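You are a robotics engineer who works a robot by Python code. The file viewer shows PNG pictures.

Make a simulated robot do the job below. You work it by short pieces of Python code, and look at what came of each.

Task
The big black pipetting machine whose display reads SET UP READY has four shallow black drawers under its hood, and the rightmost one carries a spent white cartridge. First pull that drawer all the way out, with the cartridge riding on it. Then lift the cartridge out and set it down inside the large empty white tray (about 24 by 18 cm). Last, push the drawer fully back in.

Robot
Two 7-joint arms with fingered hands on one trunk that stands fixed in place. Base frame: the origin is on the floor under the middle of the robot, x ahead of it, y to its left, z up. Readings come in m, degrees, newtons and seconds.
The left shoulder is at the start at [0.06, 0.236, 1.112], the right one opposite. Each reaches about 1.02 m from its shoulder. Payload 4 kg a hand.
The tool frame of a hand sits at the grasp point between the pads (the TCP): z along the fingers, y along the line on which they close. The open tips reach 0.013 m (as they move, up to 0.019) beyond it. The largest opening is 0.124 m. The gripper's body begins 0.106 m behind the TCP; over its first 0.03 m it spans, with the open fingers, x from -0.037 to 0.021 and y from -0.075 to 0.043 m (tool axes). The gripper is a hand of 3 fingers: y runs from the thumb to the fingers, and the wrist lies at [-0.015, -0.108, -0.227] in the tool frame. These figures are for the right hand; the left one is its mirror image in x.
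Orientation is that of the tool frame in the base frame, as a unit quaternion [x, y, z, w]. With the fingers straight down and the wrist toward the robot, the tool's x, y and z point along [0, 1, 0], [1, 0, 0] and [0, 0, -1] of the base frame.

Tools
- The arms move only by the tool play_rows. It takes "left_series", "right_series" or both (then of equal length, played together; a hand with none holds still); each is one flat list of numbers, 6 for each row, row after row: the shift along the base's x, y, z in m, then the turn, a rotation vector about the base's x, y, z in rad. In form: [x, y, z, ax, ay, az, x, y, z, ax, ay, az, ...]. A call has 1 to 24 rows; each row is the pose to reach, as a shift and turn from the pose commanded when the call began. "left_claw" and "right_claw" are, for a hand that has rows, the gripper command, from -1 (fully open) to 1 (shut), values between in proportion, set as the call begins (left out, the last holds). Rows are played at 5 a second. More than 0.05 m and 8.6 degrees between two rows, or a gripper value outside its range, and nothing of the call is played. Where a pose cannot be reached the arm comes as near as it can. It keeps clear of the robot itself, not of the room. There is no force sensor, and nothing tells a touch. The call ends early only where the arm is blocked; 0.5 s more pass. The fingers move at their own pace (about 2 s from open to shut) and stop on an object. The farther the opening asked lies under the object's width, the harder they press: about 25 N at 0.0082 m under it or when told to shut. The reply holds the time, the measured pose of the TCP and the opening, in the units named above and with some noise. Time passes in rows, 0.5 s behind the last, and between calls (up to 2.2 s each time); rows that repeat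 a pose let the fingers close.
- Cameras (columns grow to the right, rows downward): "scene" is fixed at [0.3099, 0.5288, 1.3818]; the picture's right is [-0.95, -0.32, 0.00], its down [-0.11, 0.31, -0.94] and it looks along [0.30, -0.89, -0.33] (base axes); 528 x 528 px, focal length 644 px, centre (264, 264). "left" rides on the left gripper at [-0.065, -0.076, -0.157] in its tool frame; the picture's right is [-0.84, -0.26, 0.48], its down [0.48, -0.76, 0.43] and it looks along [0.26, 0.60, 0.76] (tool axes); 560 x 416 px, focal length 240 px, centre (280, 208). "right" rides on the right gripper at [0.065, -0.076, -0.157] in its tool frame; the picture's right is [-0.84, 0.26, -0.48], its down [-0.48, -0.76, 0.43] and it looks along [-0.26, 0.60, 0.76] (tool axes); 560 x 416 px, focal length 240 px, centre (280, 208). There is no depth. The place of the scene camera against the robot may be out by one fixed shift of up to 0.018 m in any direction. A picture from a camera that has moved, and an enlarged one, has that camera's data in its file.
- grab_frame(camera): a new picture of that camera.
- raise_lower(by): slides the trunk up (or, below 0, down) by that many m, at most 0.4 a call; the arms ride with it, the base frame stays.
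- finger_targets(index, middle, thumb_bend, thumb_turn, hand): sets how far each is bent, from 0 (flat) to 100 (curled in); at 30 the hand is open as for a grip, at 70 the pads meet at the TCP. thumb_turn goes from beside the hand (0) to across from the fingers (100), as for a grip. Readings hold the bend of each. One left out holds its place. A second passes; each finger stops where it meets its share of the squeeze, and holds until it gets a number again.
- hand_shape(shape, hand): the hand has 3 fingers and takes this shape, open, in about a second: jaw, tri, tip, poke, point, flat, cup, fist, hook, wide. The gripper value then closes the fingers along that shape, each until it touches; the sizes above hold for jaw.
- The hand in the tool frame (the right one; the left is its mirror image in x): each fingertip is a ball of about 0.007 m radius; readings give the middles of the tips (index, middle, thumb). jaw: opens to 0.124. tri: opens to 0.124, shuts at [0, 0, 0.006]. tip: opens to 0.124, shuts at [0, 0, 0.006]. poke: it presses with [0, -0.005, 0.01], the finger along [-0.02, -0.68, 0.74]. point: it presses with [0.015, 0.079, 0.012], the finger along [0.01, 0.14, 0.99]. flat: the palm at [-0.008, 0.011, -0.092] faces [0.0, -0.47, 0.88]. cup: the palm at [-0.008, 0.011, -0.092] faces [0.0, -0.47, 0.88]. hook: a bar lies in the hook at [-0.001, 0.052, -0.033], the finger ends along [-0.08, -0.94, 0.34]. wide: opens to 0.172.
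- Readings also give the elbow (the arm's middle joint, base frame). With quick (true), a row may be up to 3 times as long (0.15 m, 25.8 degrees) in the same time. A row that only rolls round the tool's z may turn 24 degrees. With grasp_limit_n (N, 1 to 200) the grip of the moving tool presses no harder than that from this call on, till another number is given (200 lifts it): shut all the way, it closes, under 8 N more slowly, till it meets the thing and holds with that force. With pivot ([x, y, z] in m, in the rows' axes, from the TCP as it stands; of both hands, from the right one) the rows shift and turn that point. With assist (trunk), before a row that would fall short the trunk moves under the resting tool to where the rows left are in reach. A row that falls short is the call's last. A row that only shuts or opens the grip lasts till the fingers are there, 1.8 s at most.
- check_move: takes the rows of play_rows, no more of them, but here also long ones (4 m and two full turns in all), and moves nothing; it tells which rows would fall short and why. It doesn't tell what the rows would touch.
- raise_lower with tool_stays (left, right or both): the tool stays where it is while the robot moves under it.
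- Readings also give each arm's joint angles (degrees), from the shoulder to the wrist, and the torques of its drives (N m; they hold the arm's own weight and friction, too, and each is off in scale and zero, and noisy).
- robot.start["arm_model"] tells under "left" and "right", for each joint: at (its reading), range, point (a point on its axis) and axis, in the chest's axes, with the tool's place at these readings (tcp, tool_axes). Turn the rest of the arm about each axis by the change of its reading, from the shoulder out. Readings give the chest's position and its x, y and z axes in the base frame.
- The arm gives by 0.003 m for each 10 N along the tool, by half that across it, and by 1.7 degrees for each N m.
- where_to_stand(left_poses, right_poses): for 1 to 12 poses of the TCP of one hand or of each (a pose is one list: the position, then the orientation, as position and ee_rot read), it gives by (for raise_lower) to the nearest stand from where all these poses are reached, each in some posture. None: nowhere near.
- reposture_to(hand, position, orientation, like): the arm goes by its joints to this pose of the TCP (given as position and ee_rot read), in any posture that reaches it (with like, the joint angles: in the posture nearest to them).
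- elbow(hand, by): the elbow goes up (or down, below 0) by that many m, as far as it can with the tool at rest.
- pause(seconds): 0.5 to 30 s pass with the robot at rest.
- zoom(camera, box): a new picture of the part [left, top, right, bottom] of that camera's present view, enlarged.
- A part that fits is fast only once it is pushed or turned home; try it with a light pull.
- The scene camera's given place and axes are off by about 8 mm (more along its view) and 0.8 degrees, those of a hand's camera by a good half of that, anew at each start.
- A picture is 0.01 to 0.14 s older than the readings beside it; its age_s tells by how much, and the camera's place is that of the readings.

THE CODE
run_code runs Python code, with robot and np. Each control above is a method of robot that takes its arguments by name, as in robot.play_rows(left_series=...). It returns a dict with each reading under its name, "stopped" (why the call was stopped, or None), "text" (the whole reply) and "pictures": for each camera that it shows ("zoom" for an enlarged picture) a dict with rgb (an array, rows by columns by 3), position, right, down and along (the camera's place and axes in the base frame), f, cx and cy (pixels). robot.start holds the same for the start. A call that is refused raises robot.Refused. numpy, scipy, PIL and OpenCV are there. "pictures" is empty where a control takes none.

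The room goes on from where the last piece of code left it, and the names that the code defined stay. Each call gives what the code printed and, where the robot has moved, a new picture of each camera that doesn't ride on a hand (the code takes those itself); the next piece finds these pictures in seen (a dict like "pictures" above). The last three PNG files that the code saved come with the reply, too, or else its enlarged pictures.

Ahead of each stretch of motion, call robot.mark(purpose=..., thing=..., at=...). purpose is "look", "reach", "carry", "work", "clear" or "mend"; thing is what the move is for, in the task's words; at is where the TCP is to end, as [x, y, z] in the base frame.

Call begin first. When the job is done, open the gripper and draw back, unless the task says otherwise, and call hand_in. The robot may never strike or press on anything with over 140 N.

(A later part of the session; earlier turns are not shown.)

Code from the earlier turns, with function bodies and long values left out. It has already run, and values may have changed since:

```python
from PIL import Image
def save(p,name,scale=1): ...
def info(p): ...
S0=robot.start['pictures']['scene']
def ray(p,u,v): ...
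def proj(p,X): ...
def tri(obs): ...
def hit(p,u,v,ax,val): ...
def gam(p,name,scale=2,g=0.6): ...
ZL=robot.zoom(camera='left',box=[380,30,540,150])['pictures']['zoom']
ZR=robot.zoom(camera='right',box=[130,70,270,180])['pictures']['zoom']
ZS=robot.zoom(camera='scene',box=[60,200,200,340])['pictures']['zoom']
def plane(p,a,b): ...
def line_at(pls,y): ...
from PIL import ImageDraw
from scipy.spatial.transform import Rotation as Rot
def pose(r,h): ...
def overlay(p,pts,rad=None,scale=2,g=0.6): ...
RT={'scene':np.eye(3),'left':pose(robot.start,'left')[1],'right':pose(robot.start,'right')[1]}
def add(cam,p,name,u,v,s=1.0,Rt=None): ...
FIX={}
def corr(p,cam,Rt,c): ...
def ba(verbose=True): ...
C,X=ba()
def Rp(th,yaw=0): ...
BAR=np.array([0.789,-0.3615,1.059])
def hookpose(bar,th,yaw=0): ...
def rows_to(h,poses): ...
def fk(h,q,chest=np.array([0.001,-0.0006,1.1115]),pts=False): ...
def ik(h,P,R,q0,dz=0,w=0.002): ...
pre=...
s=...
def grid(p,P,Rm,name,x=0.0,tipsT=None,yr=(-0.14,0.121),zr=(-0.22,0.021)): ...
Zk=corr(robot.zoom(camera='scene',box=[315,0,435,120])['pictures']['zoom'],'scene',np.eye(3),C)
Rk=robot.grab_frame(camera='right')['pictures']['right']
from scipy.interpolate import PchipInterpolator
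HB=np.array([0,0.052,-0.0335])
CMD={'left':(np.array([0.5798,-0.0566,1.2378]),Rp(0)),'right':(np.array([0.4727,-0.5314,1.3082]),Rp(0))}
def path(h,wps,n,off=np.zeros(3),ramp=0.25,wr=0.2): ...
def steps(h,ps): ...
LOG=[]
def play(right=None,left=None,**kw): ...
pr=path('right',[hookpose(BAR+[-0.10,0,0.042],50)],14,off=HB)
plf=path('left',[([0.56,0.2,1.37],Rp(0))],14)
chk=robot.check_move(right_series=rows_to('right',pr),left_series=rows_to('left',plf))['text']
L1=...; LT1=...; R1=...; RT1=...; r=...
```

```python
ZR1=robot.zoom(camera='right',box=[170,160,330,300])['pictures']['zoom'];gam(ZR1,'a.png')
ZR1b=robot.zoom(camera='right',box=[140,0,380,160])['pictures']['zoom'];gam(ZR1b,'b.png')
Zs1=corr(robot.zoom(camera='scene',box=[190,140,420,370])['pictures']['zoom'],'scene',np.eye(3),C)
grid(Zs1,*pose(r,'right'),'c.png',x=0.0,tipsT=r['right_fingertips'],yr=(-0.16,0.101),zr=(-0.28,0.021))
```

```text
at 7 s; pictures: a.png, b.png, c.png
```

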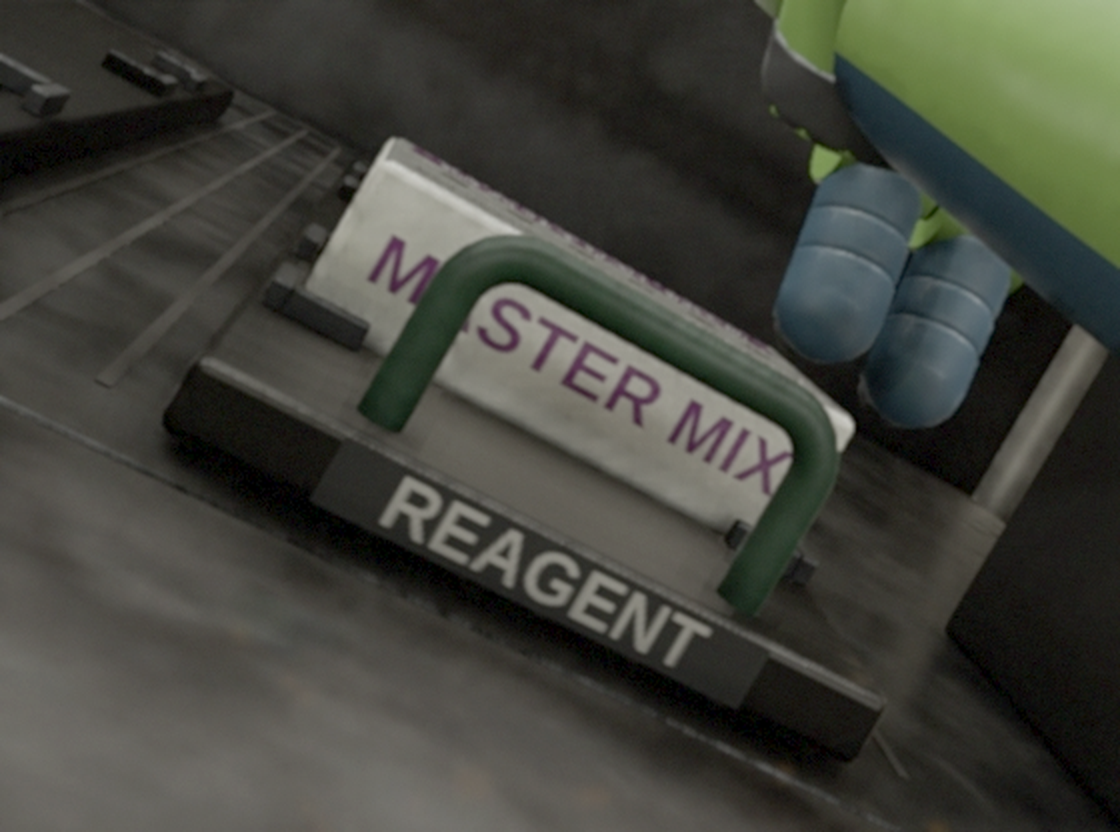

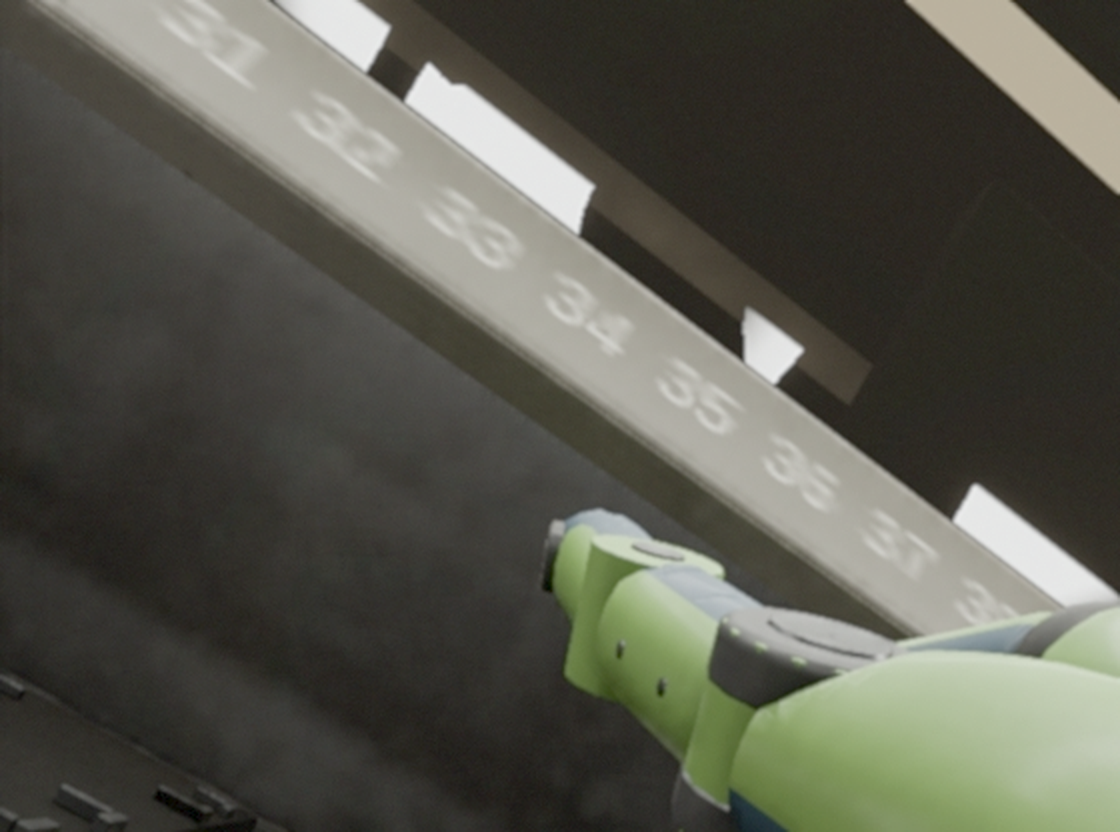

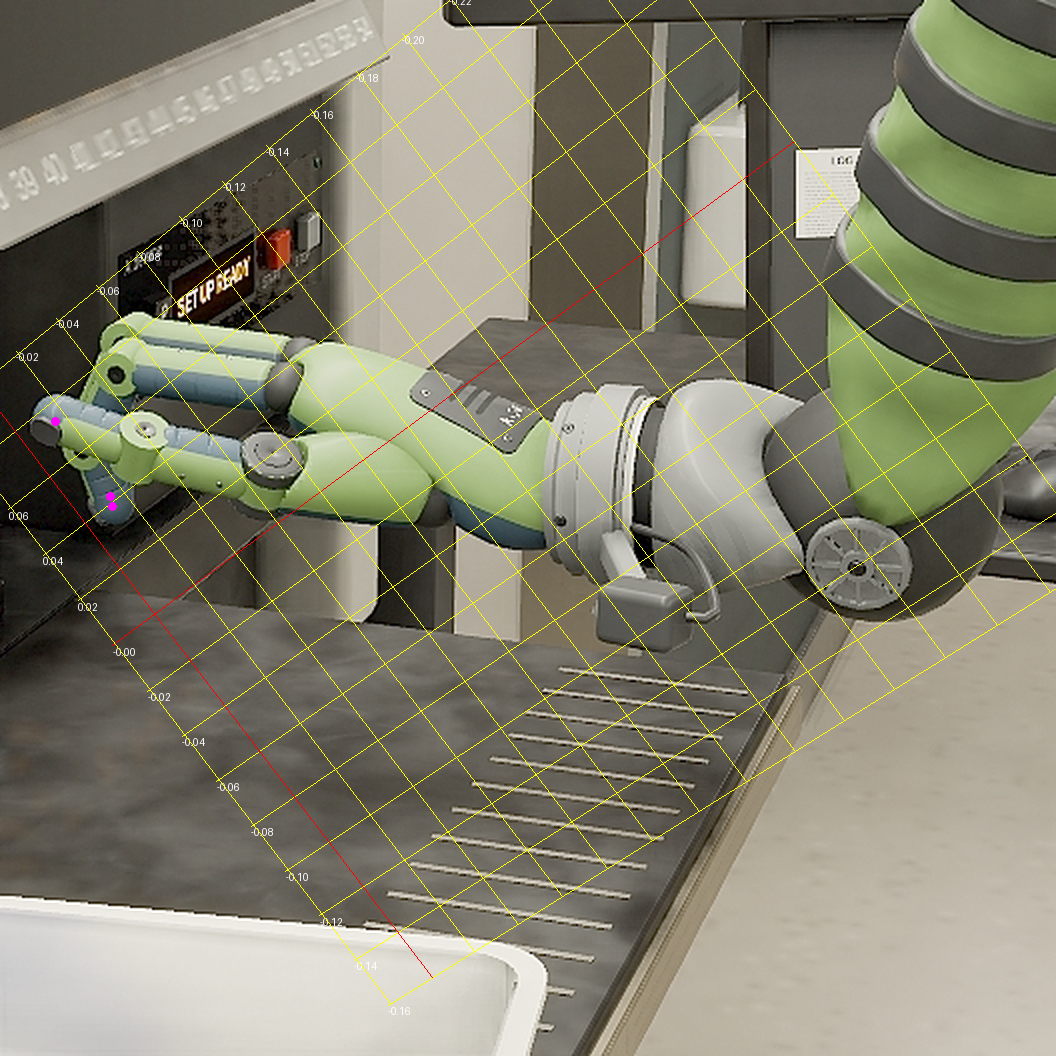

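```python
for n,(a,b),s in [('hfootL',(383,418),3),('hfootR',(742,603),3),('drFL',(202,362),2),('drFR',(883,703),2),('cFL',(380,160),3),('cFR',(842,448),5)]:
    print(n,np.round(proj(corr(ZR1,'right',RT1,C),X[n])*2),(a,b)); add('right',ZR1,n,a,b,s,RT1)
add('right',R1,'bL',14,243,1.5,RT1);add('right',R1,'bR',201,338,1.5,RT1)
add('left',L1,'bL',908,292,1,LT1);add('left',L1,'bR',988,250,1,LT1);add('left',L1,'trFR',955,325,2,LT1)
add('left',L1,'trFL',786,436,2,LT1);add('scene',S0,'trFL',84,812,3)
add('left',L1,'trNL',1022,677,3,LT1);add('scene',S0,'trNL',565,873,3)
P1,_=pose(r,'right')
FIX['r1i']=(P1+RT1@np.array(r['right_fingertips'][0]),RT1,0);FIX['r1m']=(P1+RT1@np.array(r['right_fingertips'][1]),RT1,1)
for n,(a,b) in (('r1i',(831,306)),('r1m',(917,372))):
    print(n,np.round(proj(corr(ZR1,'right',RT1,C),FIX[n][0])*2),(a,b)); add('right',ZR1,n,a,b,4,RT1)
C,X=ba()
cz=[corr(ZL,'left',RT['left'],C),corr(ZR,'right',RT['right'],C),corr(ZS,'scene',RT['scene'],C)]
cb=corr(ZR1b,'right',RT1,C);ca=corr(ZR1,'right',RT1,C)
pl=[plane(cz[0],(0,574/2),(918/2,1)),plane(cz[1],(130/2,0),(1120/2,630/2)),plane(cz[2],(0,445/2),(900/2,0)),plane(cb,(30/2,0),(910/2,632/2))]
for y in (-0.3,-0.36,-0.42): print('hood front low',line_at(pl,y),line_at([pl[1],pl[3]],y))
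pl2=[pl[2],plane(cb,(190/2,178/2),(690/2,530/2))]
print('hood back edge ray',[hit(cb,450/2,360/2,0,x) for x in (0.76,0.77,0.78,0.79)])
pl=[plane(cz[0],(480/2,472/2),(730/2,320/2)),plane(cz[1],(430/2,388/2),(590/2,481/2)),plane(cz[2],(730/2,442/2),(810/2,392/2)),plane(ca,(560/2,277/2),(760/2,388/2))]
for y in (-0.34,-0.36,-0.38): print('bar',line_at(pl,y),line_at([pl[1],pl[3]],y))
```

```text
hfootL [375. 428.] (383, 418)
hfootR [731. 609.] (742, 603)
drFL [201. 365.] (202, 362)
drFR [882. 706.] (883, 703)
cFL [385. 165.] (380, 160)
cFR [851. 425.] (842, 448)
r1i [809. 309.] (831, 306)
r1m [894. 383.] (917, 372)
cost 23.075479281650807 168
[[-1.6  3.6  8.2]
 [-2.5  0.3 -2.6]
 [-0.3  4.5  5.9]] [[-0.16  0.21  0.13]
 [ 0.12 -0.08  0.5 ]
 [-0.29  0.15 -0.1 ]] [ 0.  -0.3 -0.4  0.  -1.   0.5]
bL [ 0.7883 -0.1093  1.0188]
bR [ 0.7885 -0.19    1.0189]
bench [ 0.4786 -0.4773  1.0025]
cFL [ 0.8393 -0.2979  1.0583]
cFR [ 0.8395 -0.423   1.0583]
drFL [ 0.7738 -0.2877  1.0174]
drFR [ 0.7739 -0.4329  1.0177]
hcL [ 0.7864 -0.3227  1.0581]
hcR [ 0.7879 -0.3969  1.0565]
hfootL [ 0.788  -0.3202  1.0185]
hfootR [ 0.788  -0.4003  1.0182]
mon [ 0.5566 -1.0446  1.0638]
o1 [ 0.816  -0.4475  1.2428]
o2 [ 0.817  -0.6043  1.2435]
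trFL [0.6959 0.0756 1.0471]
trFR [ 0.7154 -0.0998  1.0523]
trNL [0.4593 0.0373 1.0402]
trNR [ 0.4802 -0.1275  1.0512]
hood front low [ 0.7389 -0.3     1.1619] [ 0.7397 -0.3     1.1621]
hood front low [ 0.7387 -0.36    1.162 ] [ 0.7397 -0.36    1.1623]
hood front low [ 0.7386 -0.42    1.1621] [ 0.7397 -0.42    1.1625]
hood back edge ray [array([ 0.76  , -0.2601,  1.16  ]), array([ 0.77  , -0.2586,  1.1632]), array([ 0.78  , -0.2571,  1.1665]), array([ 0.79  , -0.2557,  1.1697])]
bar [ 0.7883 -0.34    1.0591] [ 0.789  -0.34    1.0589]
bar [ 0.7886 -0.36    1.0591] [ 0.7897 -0.36    1.0589]
bar [ 0.789  -0.38    1.0591] [ 0.7903 -0.38    1.059 ]
at 7 s; pictures: none, as the robot has not moved
```

```python
BAR=np.array([0.7885,-0.3605,1.059])
BH=BAR+[0,-0.001,0]
wp=[hookpose(BH+[-0.01,0,0.045],50),hookpose(BH+[0.013,0,0.040],49),hookpose(BH+[0.016,0,0.02],47),hookpose(BH+[0.016,0,0.0],45)]
pin=path('right',wp,12,off=HB);print(steps('right',pin))
for P,R in pin: print(np.round(P+R@HB-BAR,4))
print(robot.check_move(right_series=rows_to('right',pin))['text'])
s=wp+[hookpose(BH+[-D,0,0],th) for D,th in ((0,45),(0.04,45),(0.08,40),(0.12,32),(0.16,25),(0.2,20),(0.24,15),(0.28,10))]+[([0.6,-0.3615,1.10],Rp(0)),([0.66,-0.3615,1.10],Rp(0)),([0.66,-0.3615,1.04],Rp(0)),([0.64,-0.3615,1.13],Rp(0)),([0.6,-0.15,1.13],Rp(0)),([0.6,-0.02,1.13],Rp(0)),([0.6,-0.02,1.03],Rp(0))]
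print(robot.check_move(right_series=rows_to('right',s))['text'])
q=np.array(r['right_joint angles'])
for P,R in s:
    q,e,a=ik('right',np.array(P),R,q,0);pn=fk('right',q,np.array([0,0,1.1115]),True)[2]
    print(np.round(P,3),np.round(q),round(e,4),round(a,1),'elbow',np.round(pn[3],2),'wrist',np.round(pn[5],2))
```

```text
(np.float64(0.016843981962650367), np.float64(1.609844409331381))
[-0.0945 -0.001   0.0425]
[-0.0843 -0.001   0.0433]
[-0.069  -0.001   0.0441]
[-0.0535 -0.001   0.0446]
[-0.0381 -0.001   0.0449]
[-0.0227 -0.001   0.045 ]
[-0.0073 -0.001   0.0449]
[ 0.01   -0.001   0.0418]
[ 0.0151 -0.001   0.0317]
[ 0.016 -0.001  0.015]
[ 0.016  -0.001   0.0049]
[ 0.016 -0.001  0.   ]
every row is in reach
right fingertips at the last pose, as now bent (base frame): [[0.806, -0.353, 1.039], [0.814, -0.371, 1.035], [0.807, -0.302, 1.083]]
every row is in reach
right fingertips at the last pose, as now bent (base frame): [[0.638, -0.011, 1.047], [0.641, -0.029, 1.039], [0.67, 0.04, 1.078]]
[ 0.771 -0.362  1.043] [ -23.   42.  -51.  113.  161.   62. -159.] 0.0 0.0 elbow [ 0.33 -0.25  1.4 ] wrist [ 0.53 -0.38  1.11]
[ 0.793 -0.362  1.038] [ -22.   44.  -50.  109.  161.   59. -157.] 0.0 0.0 elbow [ 0.35 -0.25  1.39] wrist [ 0.55 -0.38  1.11]
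[ 0.794 -0.362  1.018] [ -21.   46.  -49.  108.  161.   58. -157.] 0.0 0.0 elbow [ 0.35 -0.25  1.38] wrist [ 0.55 -0.38  1.09]
[ 0.791 -0.362  0.999] [ -20.   47.  -49.  108.  160.   57. -156.] 0.0 0.0 elbow [ 0.36 -0.25  1.37] wrist [ 0.55 -0.38  1.08]
[ 0.775 -0.362  0.999] [ -21.   46.  -49.  111.  160.   59. -157.] 0.0 0.0 elbow [ 0.35 -0.25  1.38] wrist [ 0.54 -0.38  1.08]
[ 0.735 -0.362  0.999] [ -22.   43.  -51.  118.  159.   63. -159.] 0.0 0.0 elbow [ 0.34 -0.25  1.4 ] wrist [ 0.5  -0.38  1.08]
[ 0.69  -0.362  1.   ] [ -25.   37.  -54.  125.  155.   59. -160.] 0.0 0.0 elbow [ 0.31 -0.26  1.42] wrist [ 0.46 -0.38  1.1 ]
[ 0.642 -0.362  1.003] [ -30.   30.  -57.  130.  150.   48. -161.] 0.0 0.0 elbow [ 0.26 -0.27  1.45] wrist [ 0.43 -0.38  1.14]
[ 0.596 -0.362  1.007] [ -36.   21.  -61.  134.  146.   37. -163.] 0.0 0.0 elbow [ 0.21 -0.3   1.48] wrist [ 0.4  -0.38  1.17]
[ 0.551 -0.362  1.01 ] [ -42.   13.  -66.  138.  146.   28. -168.] 0.0 0.0 elbow [ 0.16 -0.33  1.49] wrist [ 0.37 -0.38  1.19]
[ 0.507 -0.362  1.013] [ -70.    9.  -94.  141.  141.   20. -165.] 0.0 0.0 elbow [ 0.12 -0.33  1.5 ] wrist [ 0.34 -0.38  1.2 ]
[ 0.463 -0.362  1.017] [ -91.   15. -117.  144.  118.   18. -142.] 0.0 0.0 elbow [ 0.09 -0.29  1.51] wrist [ 0.32 -0.38  1.22]
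[ 0.6   -0.362  1.1  ] [-117.  -15. -116.  110.  127.  -33. -153.] 0.0 0.0 elbow [ 0.14 -0.45  1.44] wrist [ 0.49 -0.38  1.33]
[ 0.66  -0.362  1.1  ] [-128.  -24. -122.  100.  120.  -40. -150.] 0.0 0.0 elbow [ 0.2  -0.47  1.4 ] wrist [ 0.55 -0.38  1.33]
[ 0.66  -0.362  1.04 ] [-129.  -28. -126.  104.  110.  -35. -142.] 0.0 0.0 elbow [ 0.21 -0.48  1.38] wrist [ 0.55 -0.38  1.27]
[ 0.64  -0.362  1.13 ] [-123.  -21. -115.  101.  123.  -42. -153.] 0.0 0.0 elbow [ 0.17 -0.47  1.41] wrist [ 0.53 -0.38  1.36]
[ 0.6  -0.15  1.13] [-129.  -38.  -90.  116.   93.  -65. -114.] 0.0259 3.9 elbow [ 0.24 -0.5   1.35] wrist [ 0.47 -0.2   1.35]
[ 0.6  -0.02  1.13] [-129.  -29.  -90.  123.   96.  -51. -103.] 0.0983 12.7 elbow [ 0.21 -0.47  1.39] wrist [ 0.42 -0.16  1.35]
[ 0.6  -0.02  1.03] [-129.  -62.  -90.  129.   69.  -69. -100.] 0.0975 14.4 elbow [ 0.31 -0.53  1.21] wrist [ 0.44 -0.18  1.23]
at 7 s; pictures: scene
```

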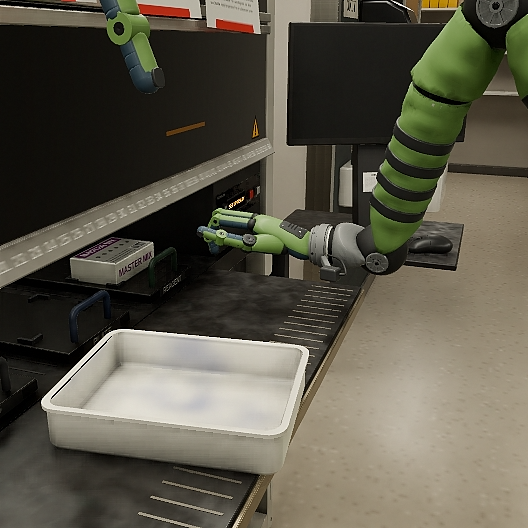

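```python
pin=path('right',wp,10,off=HB)
for P,R in pin: print(np.round(P+R@HB-BAR,4))
robot.mark(purpose='reach',thing='handle of the rightmost drawer',at=[float(v) for v in wp[-1][0]])
r=play(right=pin)
R2=robot.zoom(camera='right',box=[160,100,420,310])['pictures']['zoom'];RT2=pose(r,'right')[1];gam(R2,'a.png')
Zs2=robot.zoom(camera='scene',box=[60,200,200,340])['pictures']['zoom'];gam(Zs2,'b.png')
```

```text
[-0.0929 -0.001   0.0426]
[-0.0787 -0.001   0.0436]
[-0.0599 -0.001   0.0445]
[-0.0413 -0.001   0.0449]
[-0.0227 -0.001   0.045 ]
[-0.0035 -0.001   0.0446]
[ 0.0132 -0.001   0.0396]
[ 0.016  -0.001   0.0206]
[ 0.016  -0.001   0.0066]
[ 0.016 -0.001  0.   ]
right err mm [0.4 1.1 0.3] deg [ 0.06 -0.08 -0.15]
stopped None t 9.1
position [0.7918, -0.3604, 0.9988]
finger_gap 0.0398
bend [57.0, 51.0, 100.0, 14.0]
fingertips [[0.0077, 0.0386, -0.0173], [-0.0112, 0.0421, -0.0082], [0.0587, 0.0708, -0.0483]]
joint angles [-22.6, 48.8, -52.1, 108.7, 160.8, 58.2, -153.9]
joint torques [-7.58, -18.99, -3.14, -5.93, 0.46, 0.96, 0.19]
chest [0.0022, 0.0003, 1.1121]
at 9 s; pictures: scene, a.png, b.png
```

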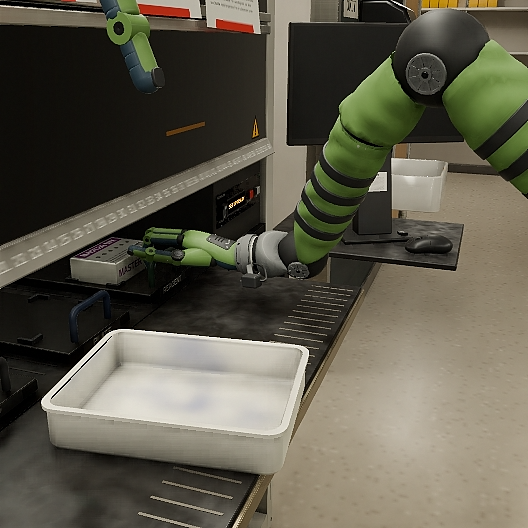

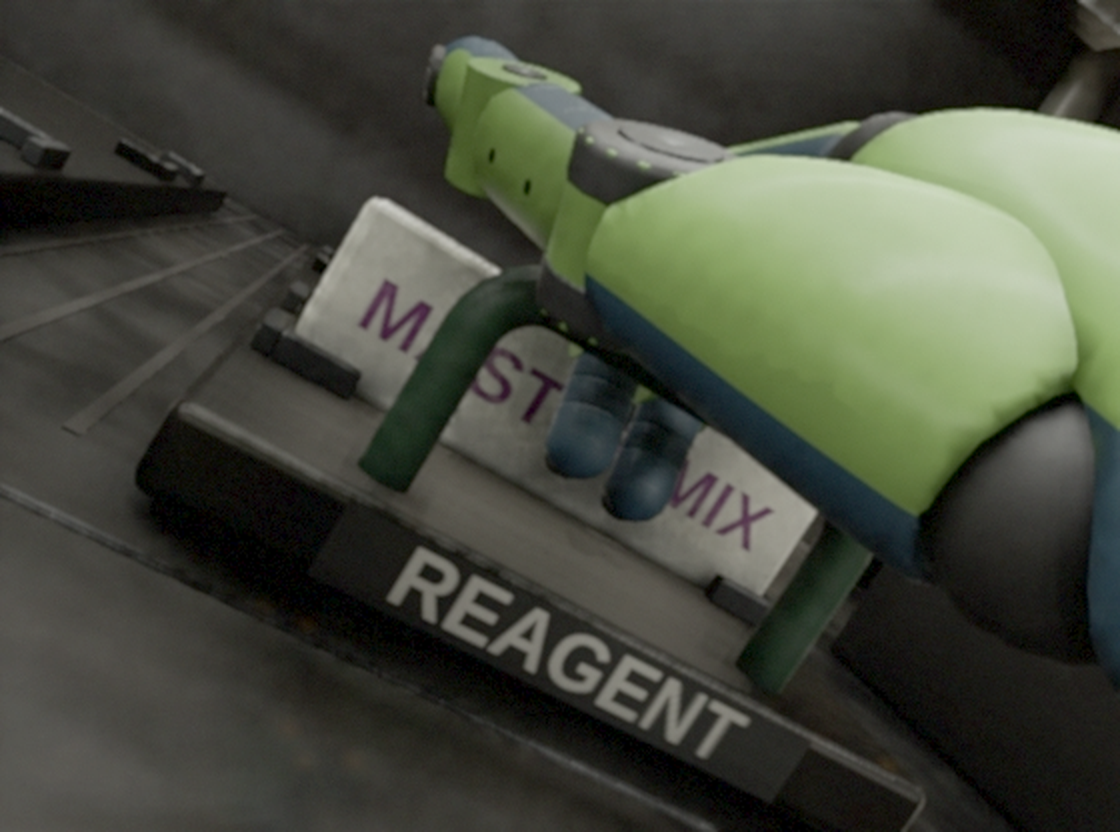

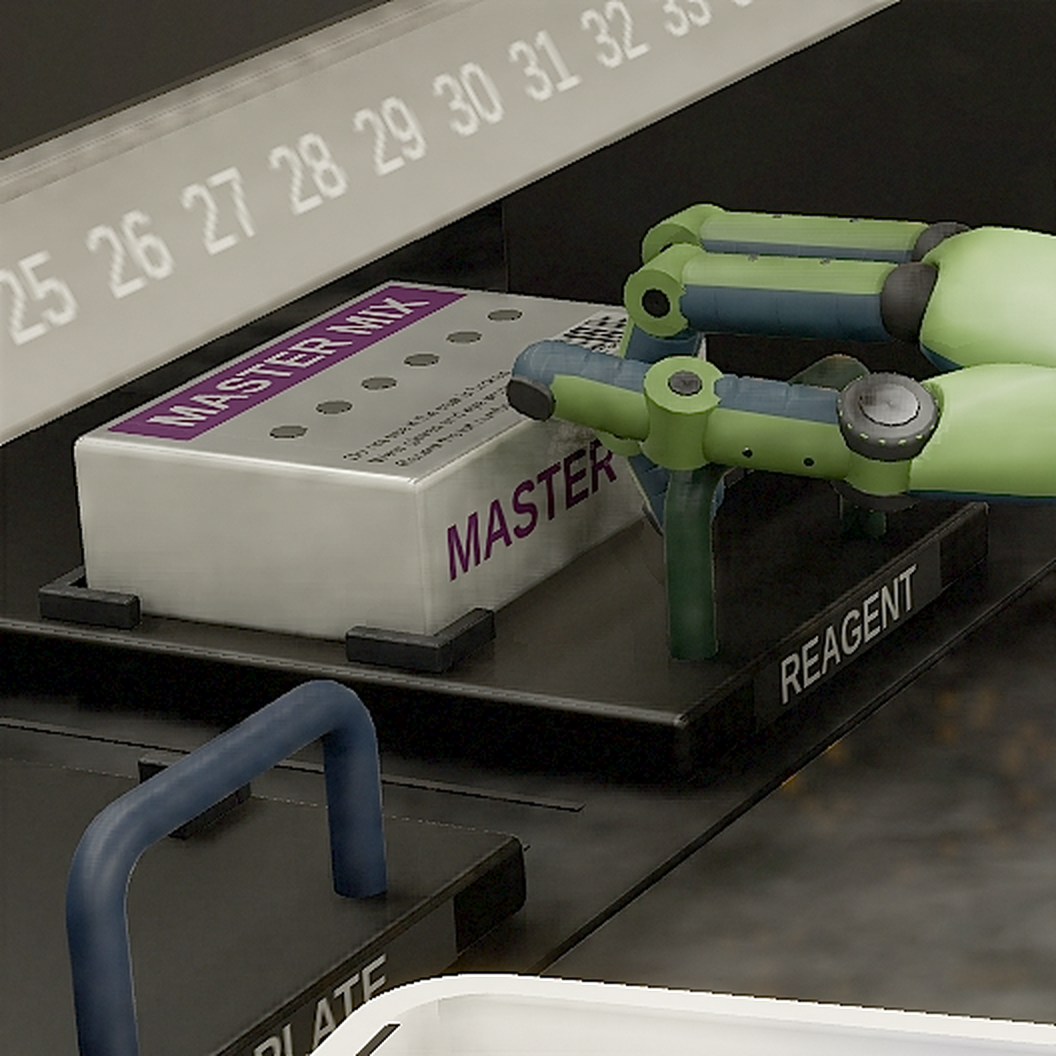

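```python
pp=path('right',[hookpose(BH+[-0.04,0,0],45),hookpose(BH+[-0.14,0,0],38)],12,off=HB,ramp=0.35)
print(steps('right',pp))
robot.mark(purpose='work',thing='rightmost drawer, pull out',at=[float(v) for v in hookpose(BH+[-0.22,0,0],28)[0]])
r=play(right=pp)
def wrench(r,h='right'):
    q=np.array(r[h+'_joint angles']);P,R,Pn,J=fk(h,q,np.array(r['chest position']),True)
    return P,R,Pn,J
R3=robot.zoom(camera='right',box=[160,100,420,310])['pictures']['zoom'];RT3=pose(r,'right')[1];gam(R3,'a.png')
Zs3=robot.zoom(camera='scene',box=[20,170,300,370])['pictures']['zoom'];gam(Zs3,'b.png')
```

```text
(np.float64(0.01865669607912185), np.float64(1.5624562829098803))
right err mm [-1.   4.4  0.6] deg [ 0.03  0.23 -0.08]
stopped None t 12.1
position [0.6271, -0.3571, 1.0012]
finger_gap 0.0396
bend [57.0, 51.0, 100.0, 14.0]
fingertips [[0.006, 0.0383, -0.0183], [-0.0112, 0.0421, -0.0082], [0.0587, 0.0708, -0.0483]]
joint angles [-37.7, 40.6, -70.1, 135.0, 151.9, 65.5, -152.9]
joint torques [-5.68, -12.84, -3.9, -4.26, 0.67, 1.3, 0.21]
chest [0.002, 0.0003, 1.1116]
at 12 s; pictures: scene, a.png, b.png
```

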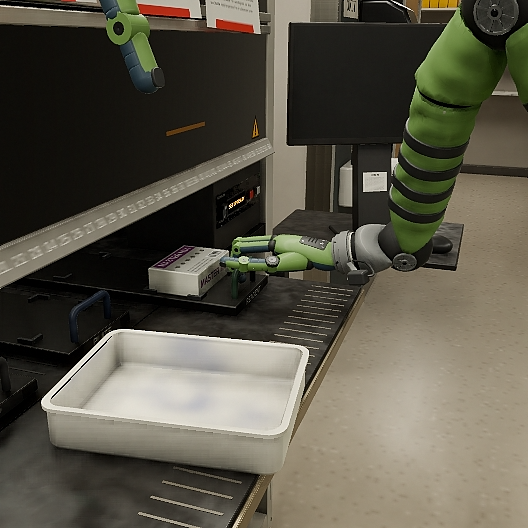

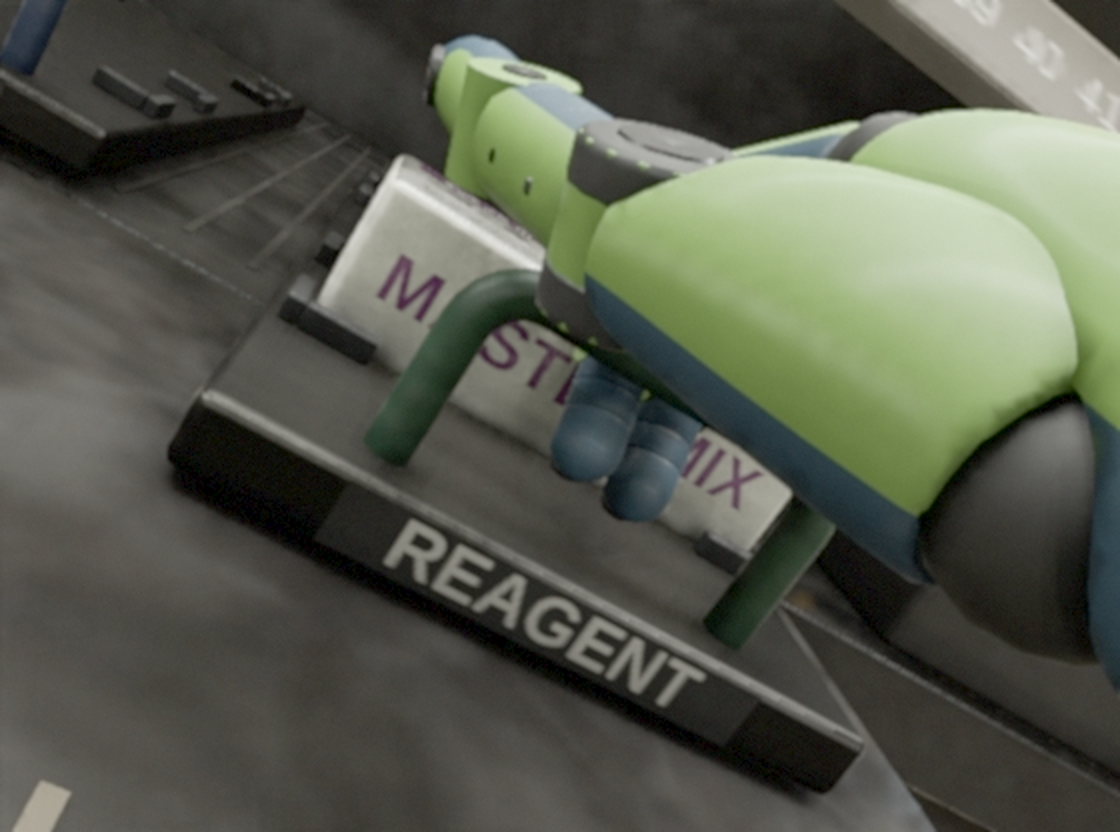

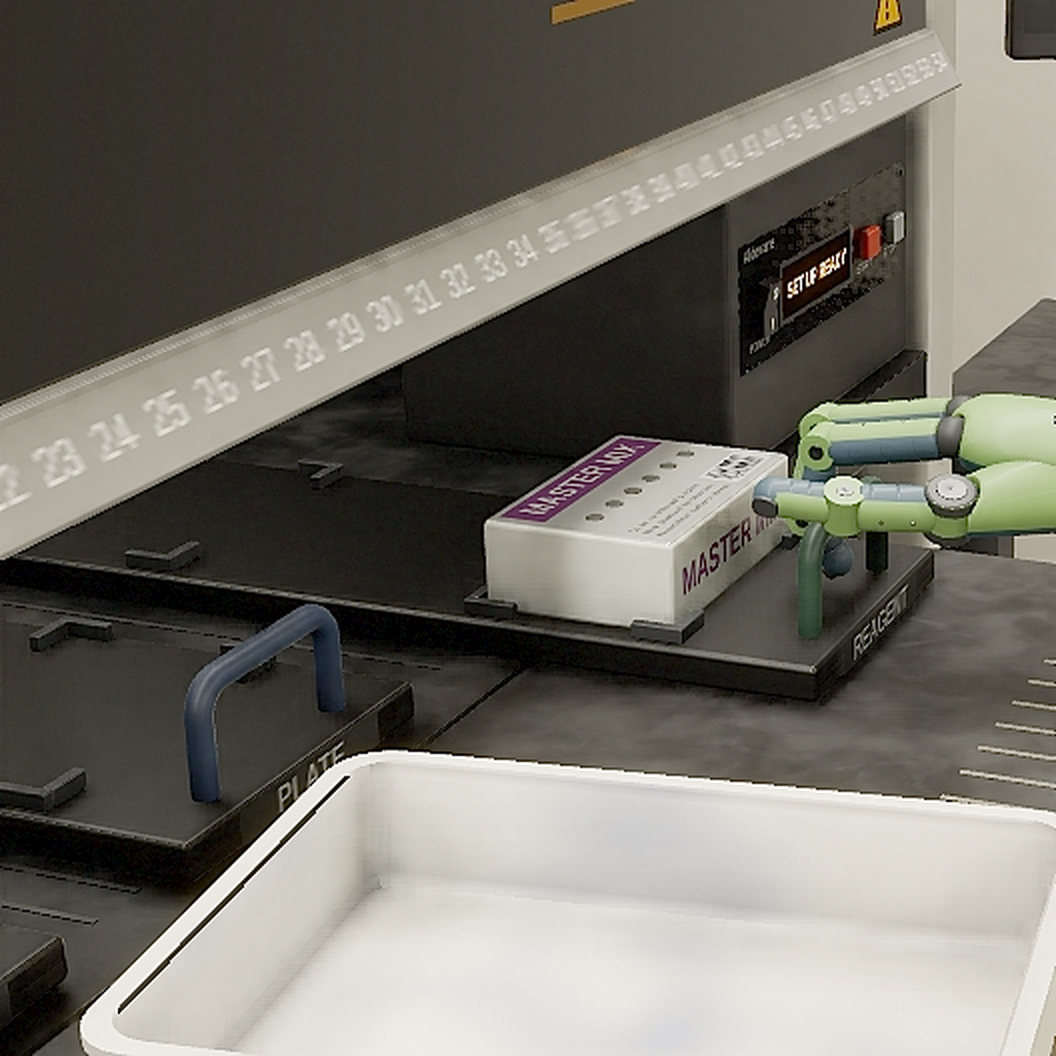

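```python
import cv2
def cs(p): return corr(p,'scene',np.eye(3),C)
print(hit(cs(Zs3),816/2,671/2,2,1.0175),hit(cs(Zs3),672/2,547/2,2,1.0583),hit(cs(Zs3),485/2,522/2,2,1.0583))
# rectified picture of the drawer's left side plane
def rect(p,O,ex,ey,w,h,res=0.0005):
    I,Jj=np.meshgrid(np.arange(w),np.arange(h))
    Pw=np.array(O)+I[...,None]*res*np.array(ex)+Jj[...,None]*res*np.array(ey)
    d=Pw-p['position'];z=d@p['along'];u=p['cx']+p['f']*(d@p['right'])/z;v=p['cy']+p['f']*(d@p['down'])/z
    return cv2.remap(p['rgb'].astype(np.uint8),(u-0.5).astype(np.float32),(v-0.5).astype(np.float32),cv2.INTER_LINEAR)
def top(p): return rect(cs(p),[1.0,-0.42,1.0583],[-1,0,0],[0,1,0],1000,260)
T0=top(ZS)[20:240,160:250]
def Dmeas(p):
    m=cv2.matchTemplate(top(p),T0,cv2.TM_CCOEFF_NORMED);_,mx,_,loc=cv2.minMaxLoc(m);return round((loc[0]-160)*0.0005,4),round((loc[1]-20)*0.0005,4),round(mx,2)
print(Dmeas(Zs2),Dmeas(Zs3))
def grav(rs):
    pass
for th_list in ([(0.18,36),(0.2,34),(0.22,30),(0.24,25),(0.26,19),(0.28,13),(0.30,8)],):
    s=[hookpose(BH+[-D,0,0],th) for D,th in th_list]
    print(robot.check_move(right_series=rows_to('right',s))['text'])
    q=np.array(r['right_joint angles'])
    for P,R in s:
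        q,e,a=ik('right',np.array(P),R,q,0);pn=fk('right',q,np.array([0,0,1.1115]),True)[2]
        print(np.round(P,3),np.round(q),round(e,4),round(a,1),'elbow',np.round(pn[3],2),'wrist',np.round(pn[5],2))
```

```text
[ 0.6304 -0.286   1.0175] [ 0.6949 -0.2949  1.0583] [ 0.7793 -0.2965  1.0583]
(0.0, 0.0, 1.0) (0.143, 0.0005, 0.76)
every row is in reach
right fingertips at the last pose, as now bent (base frame): [[0.476, -0.354, 1.042], [0.481, -0.371, 1.034], [0.505, -0.302, 1.076]]
[ 0.586 -0.362  1.001] [ -40.   38.  -74.  140.  148.   66. -154.] 0.0 0.0 elbow [ 0.28 -0.22  1.45] wrist [ 0.36 -0.38  1.12]
[ 0.564 -0.362  1.002] [ -42.   35.  -77.  143.  146.   64. -155.] 0.0 0.0 elbow [ 0.26 -0.22  1.46] wrist [ 0.35 -0.38  1.13]
[ 0.54  -0.362  1.004] [ -48.   32.  -83.  144.  142.   59. -154.] 0.0 0.0 elbow [ 0.23 -0.22  1.47] wrist [ 0.33 -0.38  1.15]
[ 0.516 -0.362  1.007] [ -55.   30.  -90.  146.  136.   51. -151.] 0.0 0.0 elbow [ 0.2  -0.22  1.48] wrist [ 0.32 -0.38  1.17]
[ 0.49  -0.362  1.01 ] [ -65.   29. -100.  146.  127.   43. -144.] 0.0 0.0 elbow [ 0.17 -0.21  1.49] wrist [ 0.31 -0.38  1.19]
[ 0.465 -0.362  1.015] [ -73.   29. -108.  146.  115.   36. -134.] 0.0 0.0 elbow [ 0.15 -0.2   1.5 ] wrist [ 0.31 -0.38  1.21]
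[ 0.442 -0.362  1.019] [ -78.   31. -114.  145.  102.   34. -122.] 0.0 0.0 elbow [ 0.13 -0.19  1.5 ] wrist [ 0.3  -0.38  1.23]
at 12 s; pictures: scene
```

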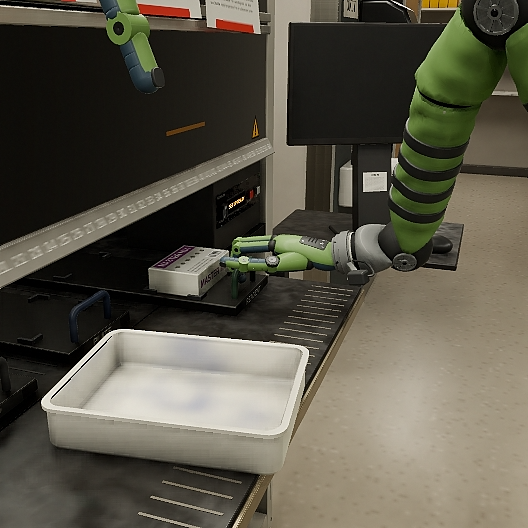

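```python
def scz(): return robot.zoom(camera='scene',box=[100,170,380,370])['pictures']['zoom']
for D,th,n in ((0.195,34,6),(0.22,29,4),(0.245,23,4),(0.27,16,4),(0.295,9,4)):
    pp=path('right',[hookpose(BH+[-D,0,0],th)],n,off=HB,ramp=0.3)
    r=play(right=pp)
    z=scz();dm=Dmeas(z);P,R=pose(r,'right');hk=P+R@HB
    print('cmd',D,'hook',np.round(BAR-hk,4),'drawer',dm,'\n')
    if r['stopped'] or dm[0]<D-0.002 or dm[2]<0.5: break
gam(z,'b.png')
R4=robot.zoom(camera='right',box=[160,100,420,310])['pictures']['zoom'];RT4=pose(r,'right')[1];gam(R4,'a.png')
```

```text
right err mm [ 1.5  3.  -0.6] deg [-0.1   0.21  0.05]
stopped None t 13.8
position [0.5706, -0.3585, 1.0015]
finger_gap 0.0398
bend [57.0, 51.0, 100.0, 14.0]
fingertips [[0.0069, 0.0384, -0.017], [-0.0112, 0.0421, -0.0082], [0.0587, 0.0708, -0.0483]]
joint angles [-44.5, 38.4, -79.6, 142.3, 145.9, 65.3, -151.7]
joint torques [-4.27, -9.95, -4.12, -3.94, 0.59, 1.16, 0.14]
chest [0.0018, 0.0004, 1.1118]
cmd 0.195 hook [ 0.1933 -0.0021  0.0007] drawer (0.197, 0.001, 0.87) 

right err mm [-1.1  1.4 -0.1] deg [-0.06  0.08 -0.1 ]
stopped None t 15.4
position [0.5382, -0.3601, 1.0044]
finger_gap 0.04
bend [57.0, 51.0, 100.0, 14.0]
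fingertips [[0.0087, 0.0391, -0.0171], [-0.0112, 0.0421, -0.0082], [0.0587, 0.0708, -0.0483]]
joint angles [-50.8, 35.3, -86.4, 144.6, 139.9, 58.9, -150.1]
joint torques [-5.2, -6.8, -3.06, -4.94, 0.46, 1.06, 0.19]
chest [0.002, -0.0, 1.1107]
cmd 0.22 hook [ 2.21e-01 -4.00e-04  1.00e-04] drawer (0.223, 0.001, 0.87) 

right err mm [-0.4  1.3  1. ] deg [-0.3   0.17 -0.14]
stopped None t 16.8
position [0.5083, -0.3602, 1.0088]
finger_gap 0.04
bend [57.0, 51.0, 100.0, 14.0]
fingertips [[0.007, 0.0378, -0.0165], [-0.0112, 0.0421, -0.0082], [0.0587, 0.0708, -0.0483]]
joint angles [-59.4, 32.7, -95.4, 146.1, 132.0, 50.7, -146.0]
joint torques [-3.71, -4.47, -2.91, -4.31, 0.49, 0.81, 0.18]
chest [0.002, 0.0001, 1.1107]
cmd 0.245 hook [ 0.2453 -0.0005 -0.0008] drawer (0.249, 0.001, 0.87) 

right err mm [ 0.6  1.9 -0.5] deg [-0.21  0.31 -0.27]
stopped None t 18.1
position [0.4783, -0.3596, 1.012]
finger_gap 0.04
bend [56.0, 51.0, 100.0, 14.0]
fingertips [[0.0072, 0.0389, -0.0178], [-0.0112, 0.0421, -0.0082], [0.0587, 0.0708, -0.0483]]
joint angles [-69.2, 30.8, -104.7, 146.1, 120.8, 40.7, -137.9]
joint torques [-3.43, -1.99, -2.77, -5.49, 0.47, 0.7, 0.14]
chest [0.0019, -0.0001, 1.1123]
cmd 0.27 hook [ 0.2692 -0.0009  0.0007] drawer (0.272, 0.0015, 0.86) 

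right err mm [11.6  1.2 -0.8] deg [-0.27  2.51 -0.67]
stopped None t 19.5
position [0.459, -0.3603, 1.017]
finger_gap 0.04
bend [47.0, 48.0, 100.0, 14.0]
fingertips [[0.0074, 0.0509, -0.0176], [-0.0105, 0.0471, -0.0087], [0.0587, 0.0708, -0.0483]]
joint angles [-78.8, 29.1, -111.9, 143.3, 100.5, 29.2, -118.6]
joint torques [3.36, -0.66, -7.88, 10.75, -3.53, -2.7, -0.52]
chest [0.0064, 0.0, 1.111]
cmd 0.295 hook [2.816e-01 2.000e-04 2.800e-03] drawer (0.272, 0.0015, 0.86)
at 19 s; pictures: scene, b.png, a.png
```

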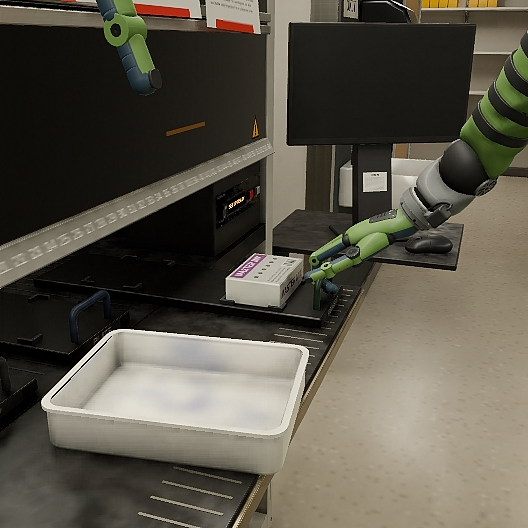

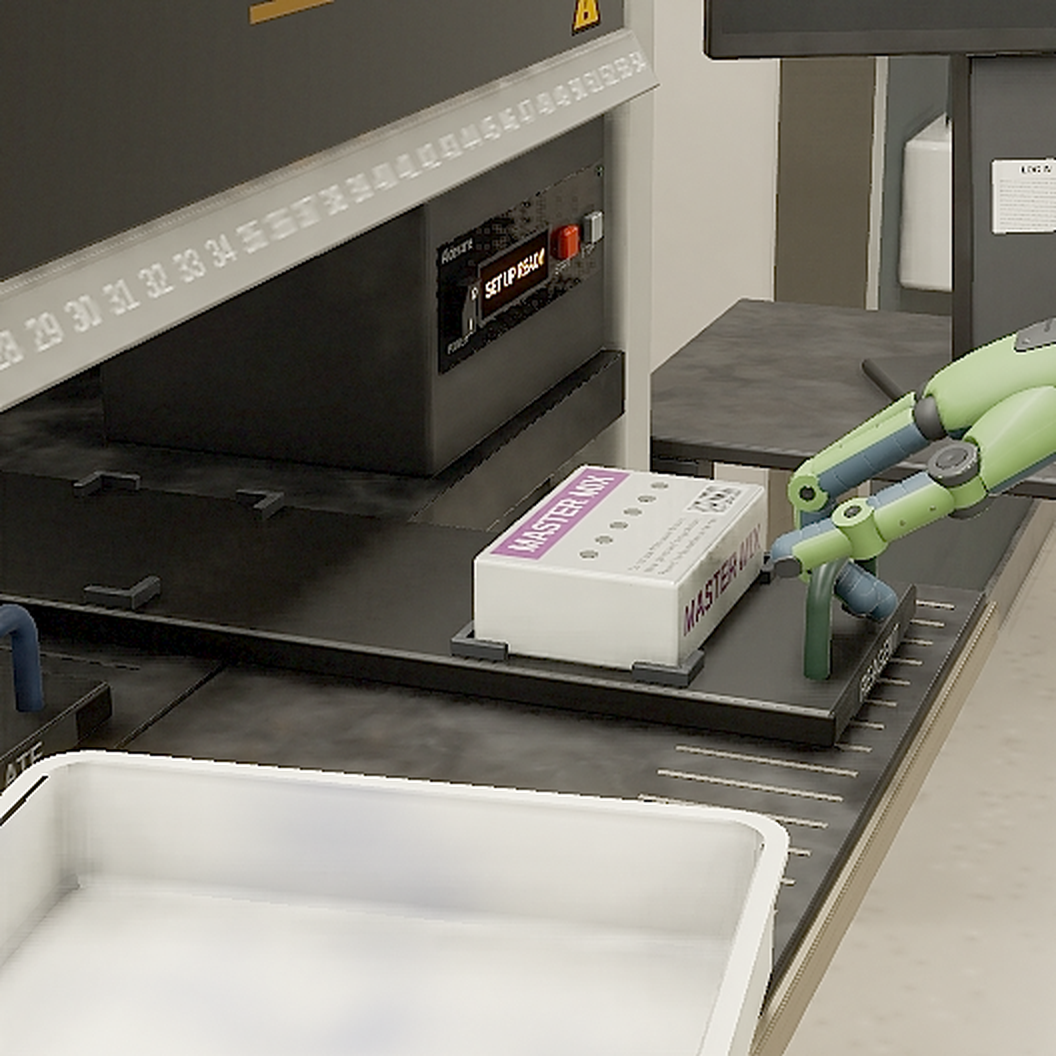

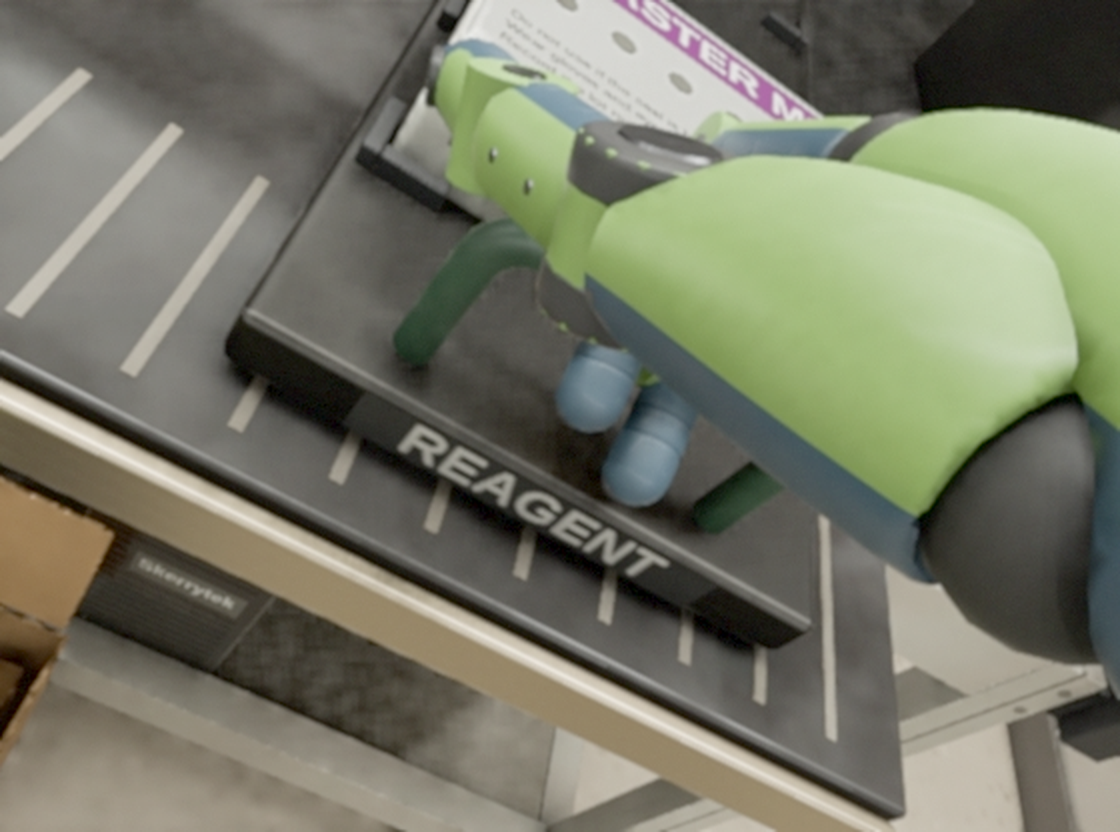

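```python
zc=cs(z)
for n,(a,b) in {'cBL':(474,559),'cFL':(678,587),'cFR':(766,485),'cBR':(583,466)}.items(): print(n,hit(zc,a/2,b/2,2,1.0583))
print('drFL',hit(zc,834/2,716/2,2,1.0175),'foot',hit(zc,818/2,674/2,2,1.0183))
BO=BAR+[-0.2715,0,0]; BHO=BH+[-0.2715,0,0]
IDX=np.array([(0.034,-0.099),(0.072,-0.055),(0.061,-0.0245),(0.0386,-0.0173)]);MID=np.array([(0.036,-0.096),(0.078,-0.051),(0.065,-0.017),(0.0421,-0.0082)])
def samp(Lk): return np.vstack([np.linspace(Lk[i],Lk[i+1],12) for i in range(len(Lk)-1)])
HP=np.c_[np.zeros(72),np.vstack([samp(IDX),samp(MID)])]
def clear(P,R,bar=BO,cx=(0.568,0.653)):
    W=(HP@R.T+P)[:,[0,2]]
    db=np.linalg.norm(W-bar[[0,2]],axis=1).min()-0.0055-0.007
    dx=np.maximum(np.maximum(cx[0]-W[:,0],W[:,0]-cx[1]),0);dz=np.maximum(W[:,1]-1.0583,0)
    return round(db*1000,1),round((np.hypot(dx,dz).min()-0.008)*1000,1)
G=np.array([0.6095,-0.3600,1.044])
wp=[hookpose(BHO+[0.004,0,0.001],11),hookpose(BHO+[0.016,0,0.007],13),hookpose(BHO+[0.0245,0,0.02],13),hookpose(BHO+[0.035,0,0.048],11),(G+[-0.05,0,0.048],Rp(8)),(G+[0,0,0.056],Rp(5))]
pu=path('right',wp,16,off=HB)
for P,R in pu: print(np.round(P+R@HB-BO,4),clear(P,R))
print(steps('right',pu),robot.check_move(right_series=rows_to('right',pu))['text'])
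```

```text
cBL [ 0.6509 -0.296   1.0583]
cFL [ 0.566  -0.2936  1.0583]
cFR [ 0.5674 -0.4227  1.0583]
cBR [ 0.6501 -0.4209  1.0583]
drFL [ 0.5015 -0.2858  1.0175] foot [ 0.5169 -0.3211  1.0183]
[-0.0191 -0.001   0.    ] (np.float64(-10.9), np.float64(42.8))
[-0.011  -0.001   0.0002] (np.float64(-11.0), np.float64(34.9))
[ 0.0005 -0.001   0.0007] (np.float64(-1.6), np.float64(24.0))
[ 0.0145 -0.001   0.0058] (np.float64(1.2), np.float64(11.0))
[ 0.0234 -0.001   0.0178] (np.float64(1.5), np.float64(4.4))
[ 0.0289 -0.001   0.0326] (np.float64(11.3), np.float64(11.9))
[ 0.034  -0.001   0.0466] (np.float64(22.8), np.float64(21.0))
[ 0.0433 -0.0008  0.0555] (np.float64(35.3), np.float64(24.3))
[ 0.0568 -0.0003  0.0632] (np.float64(50.4), np.float64(29.3))
[0.0723 0.0002 0.0692] (np.float64(66.4), np.float64(35.3))
[0.0877 0.0005 0.0731] (np.float64(81.4), np.float64(39.4))
[0.1022 0.0005 0.0755] (np.float64(95.0), np.float64(41.9))
[0.1172 0.0005 0.0775] (np.float64(109.0), np.float64(44.0))
[0.129  0.0005 0.0785] (np.float64(119.7), np.float64(45.1))
[0.1371 0.0005 0.0789] (np.float64(127.0), np.float64(45.5))
[0.1414 0.0005 0.0789] (np.float64(130.9), np.float64(45.5))
(np.float64(0.01640594926560009), np.float64(2.276979299287357)) every row is in reach
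right fingertips at the last pose, as now bent (base frame): [[0.658, -0.35, 1.122], [0.654, -0.368, 1.113], [0.675, -0.3, 1.154]]
at 19 s; pictures: scene
```

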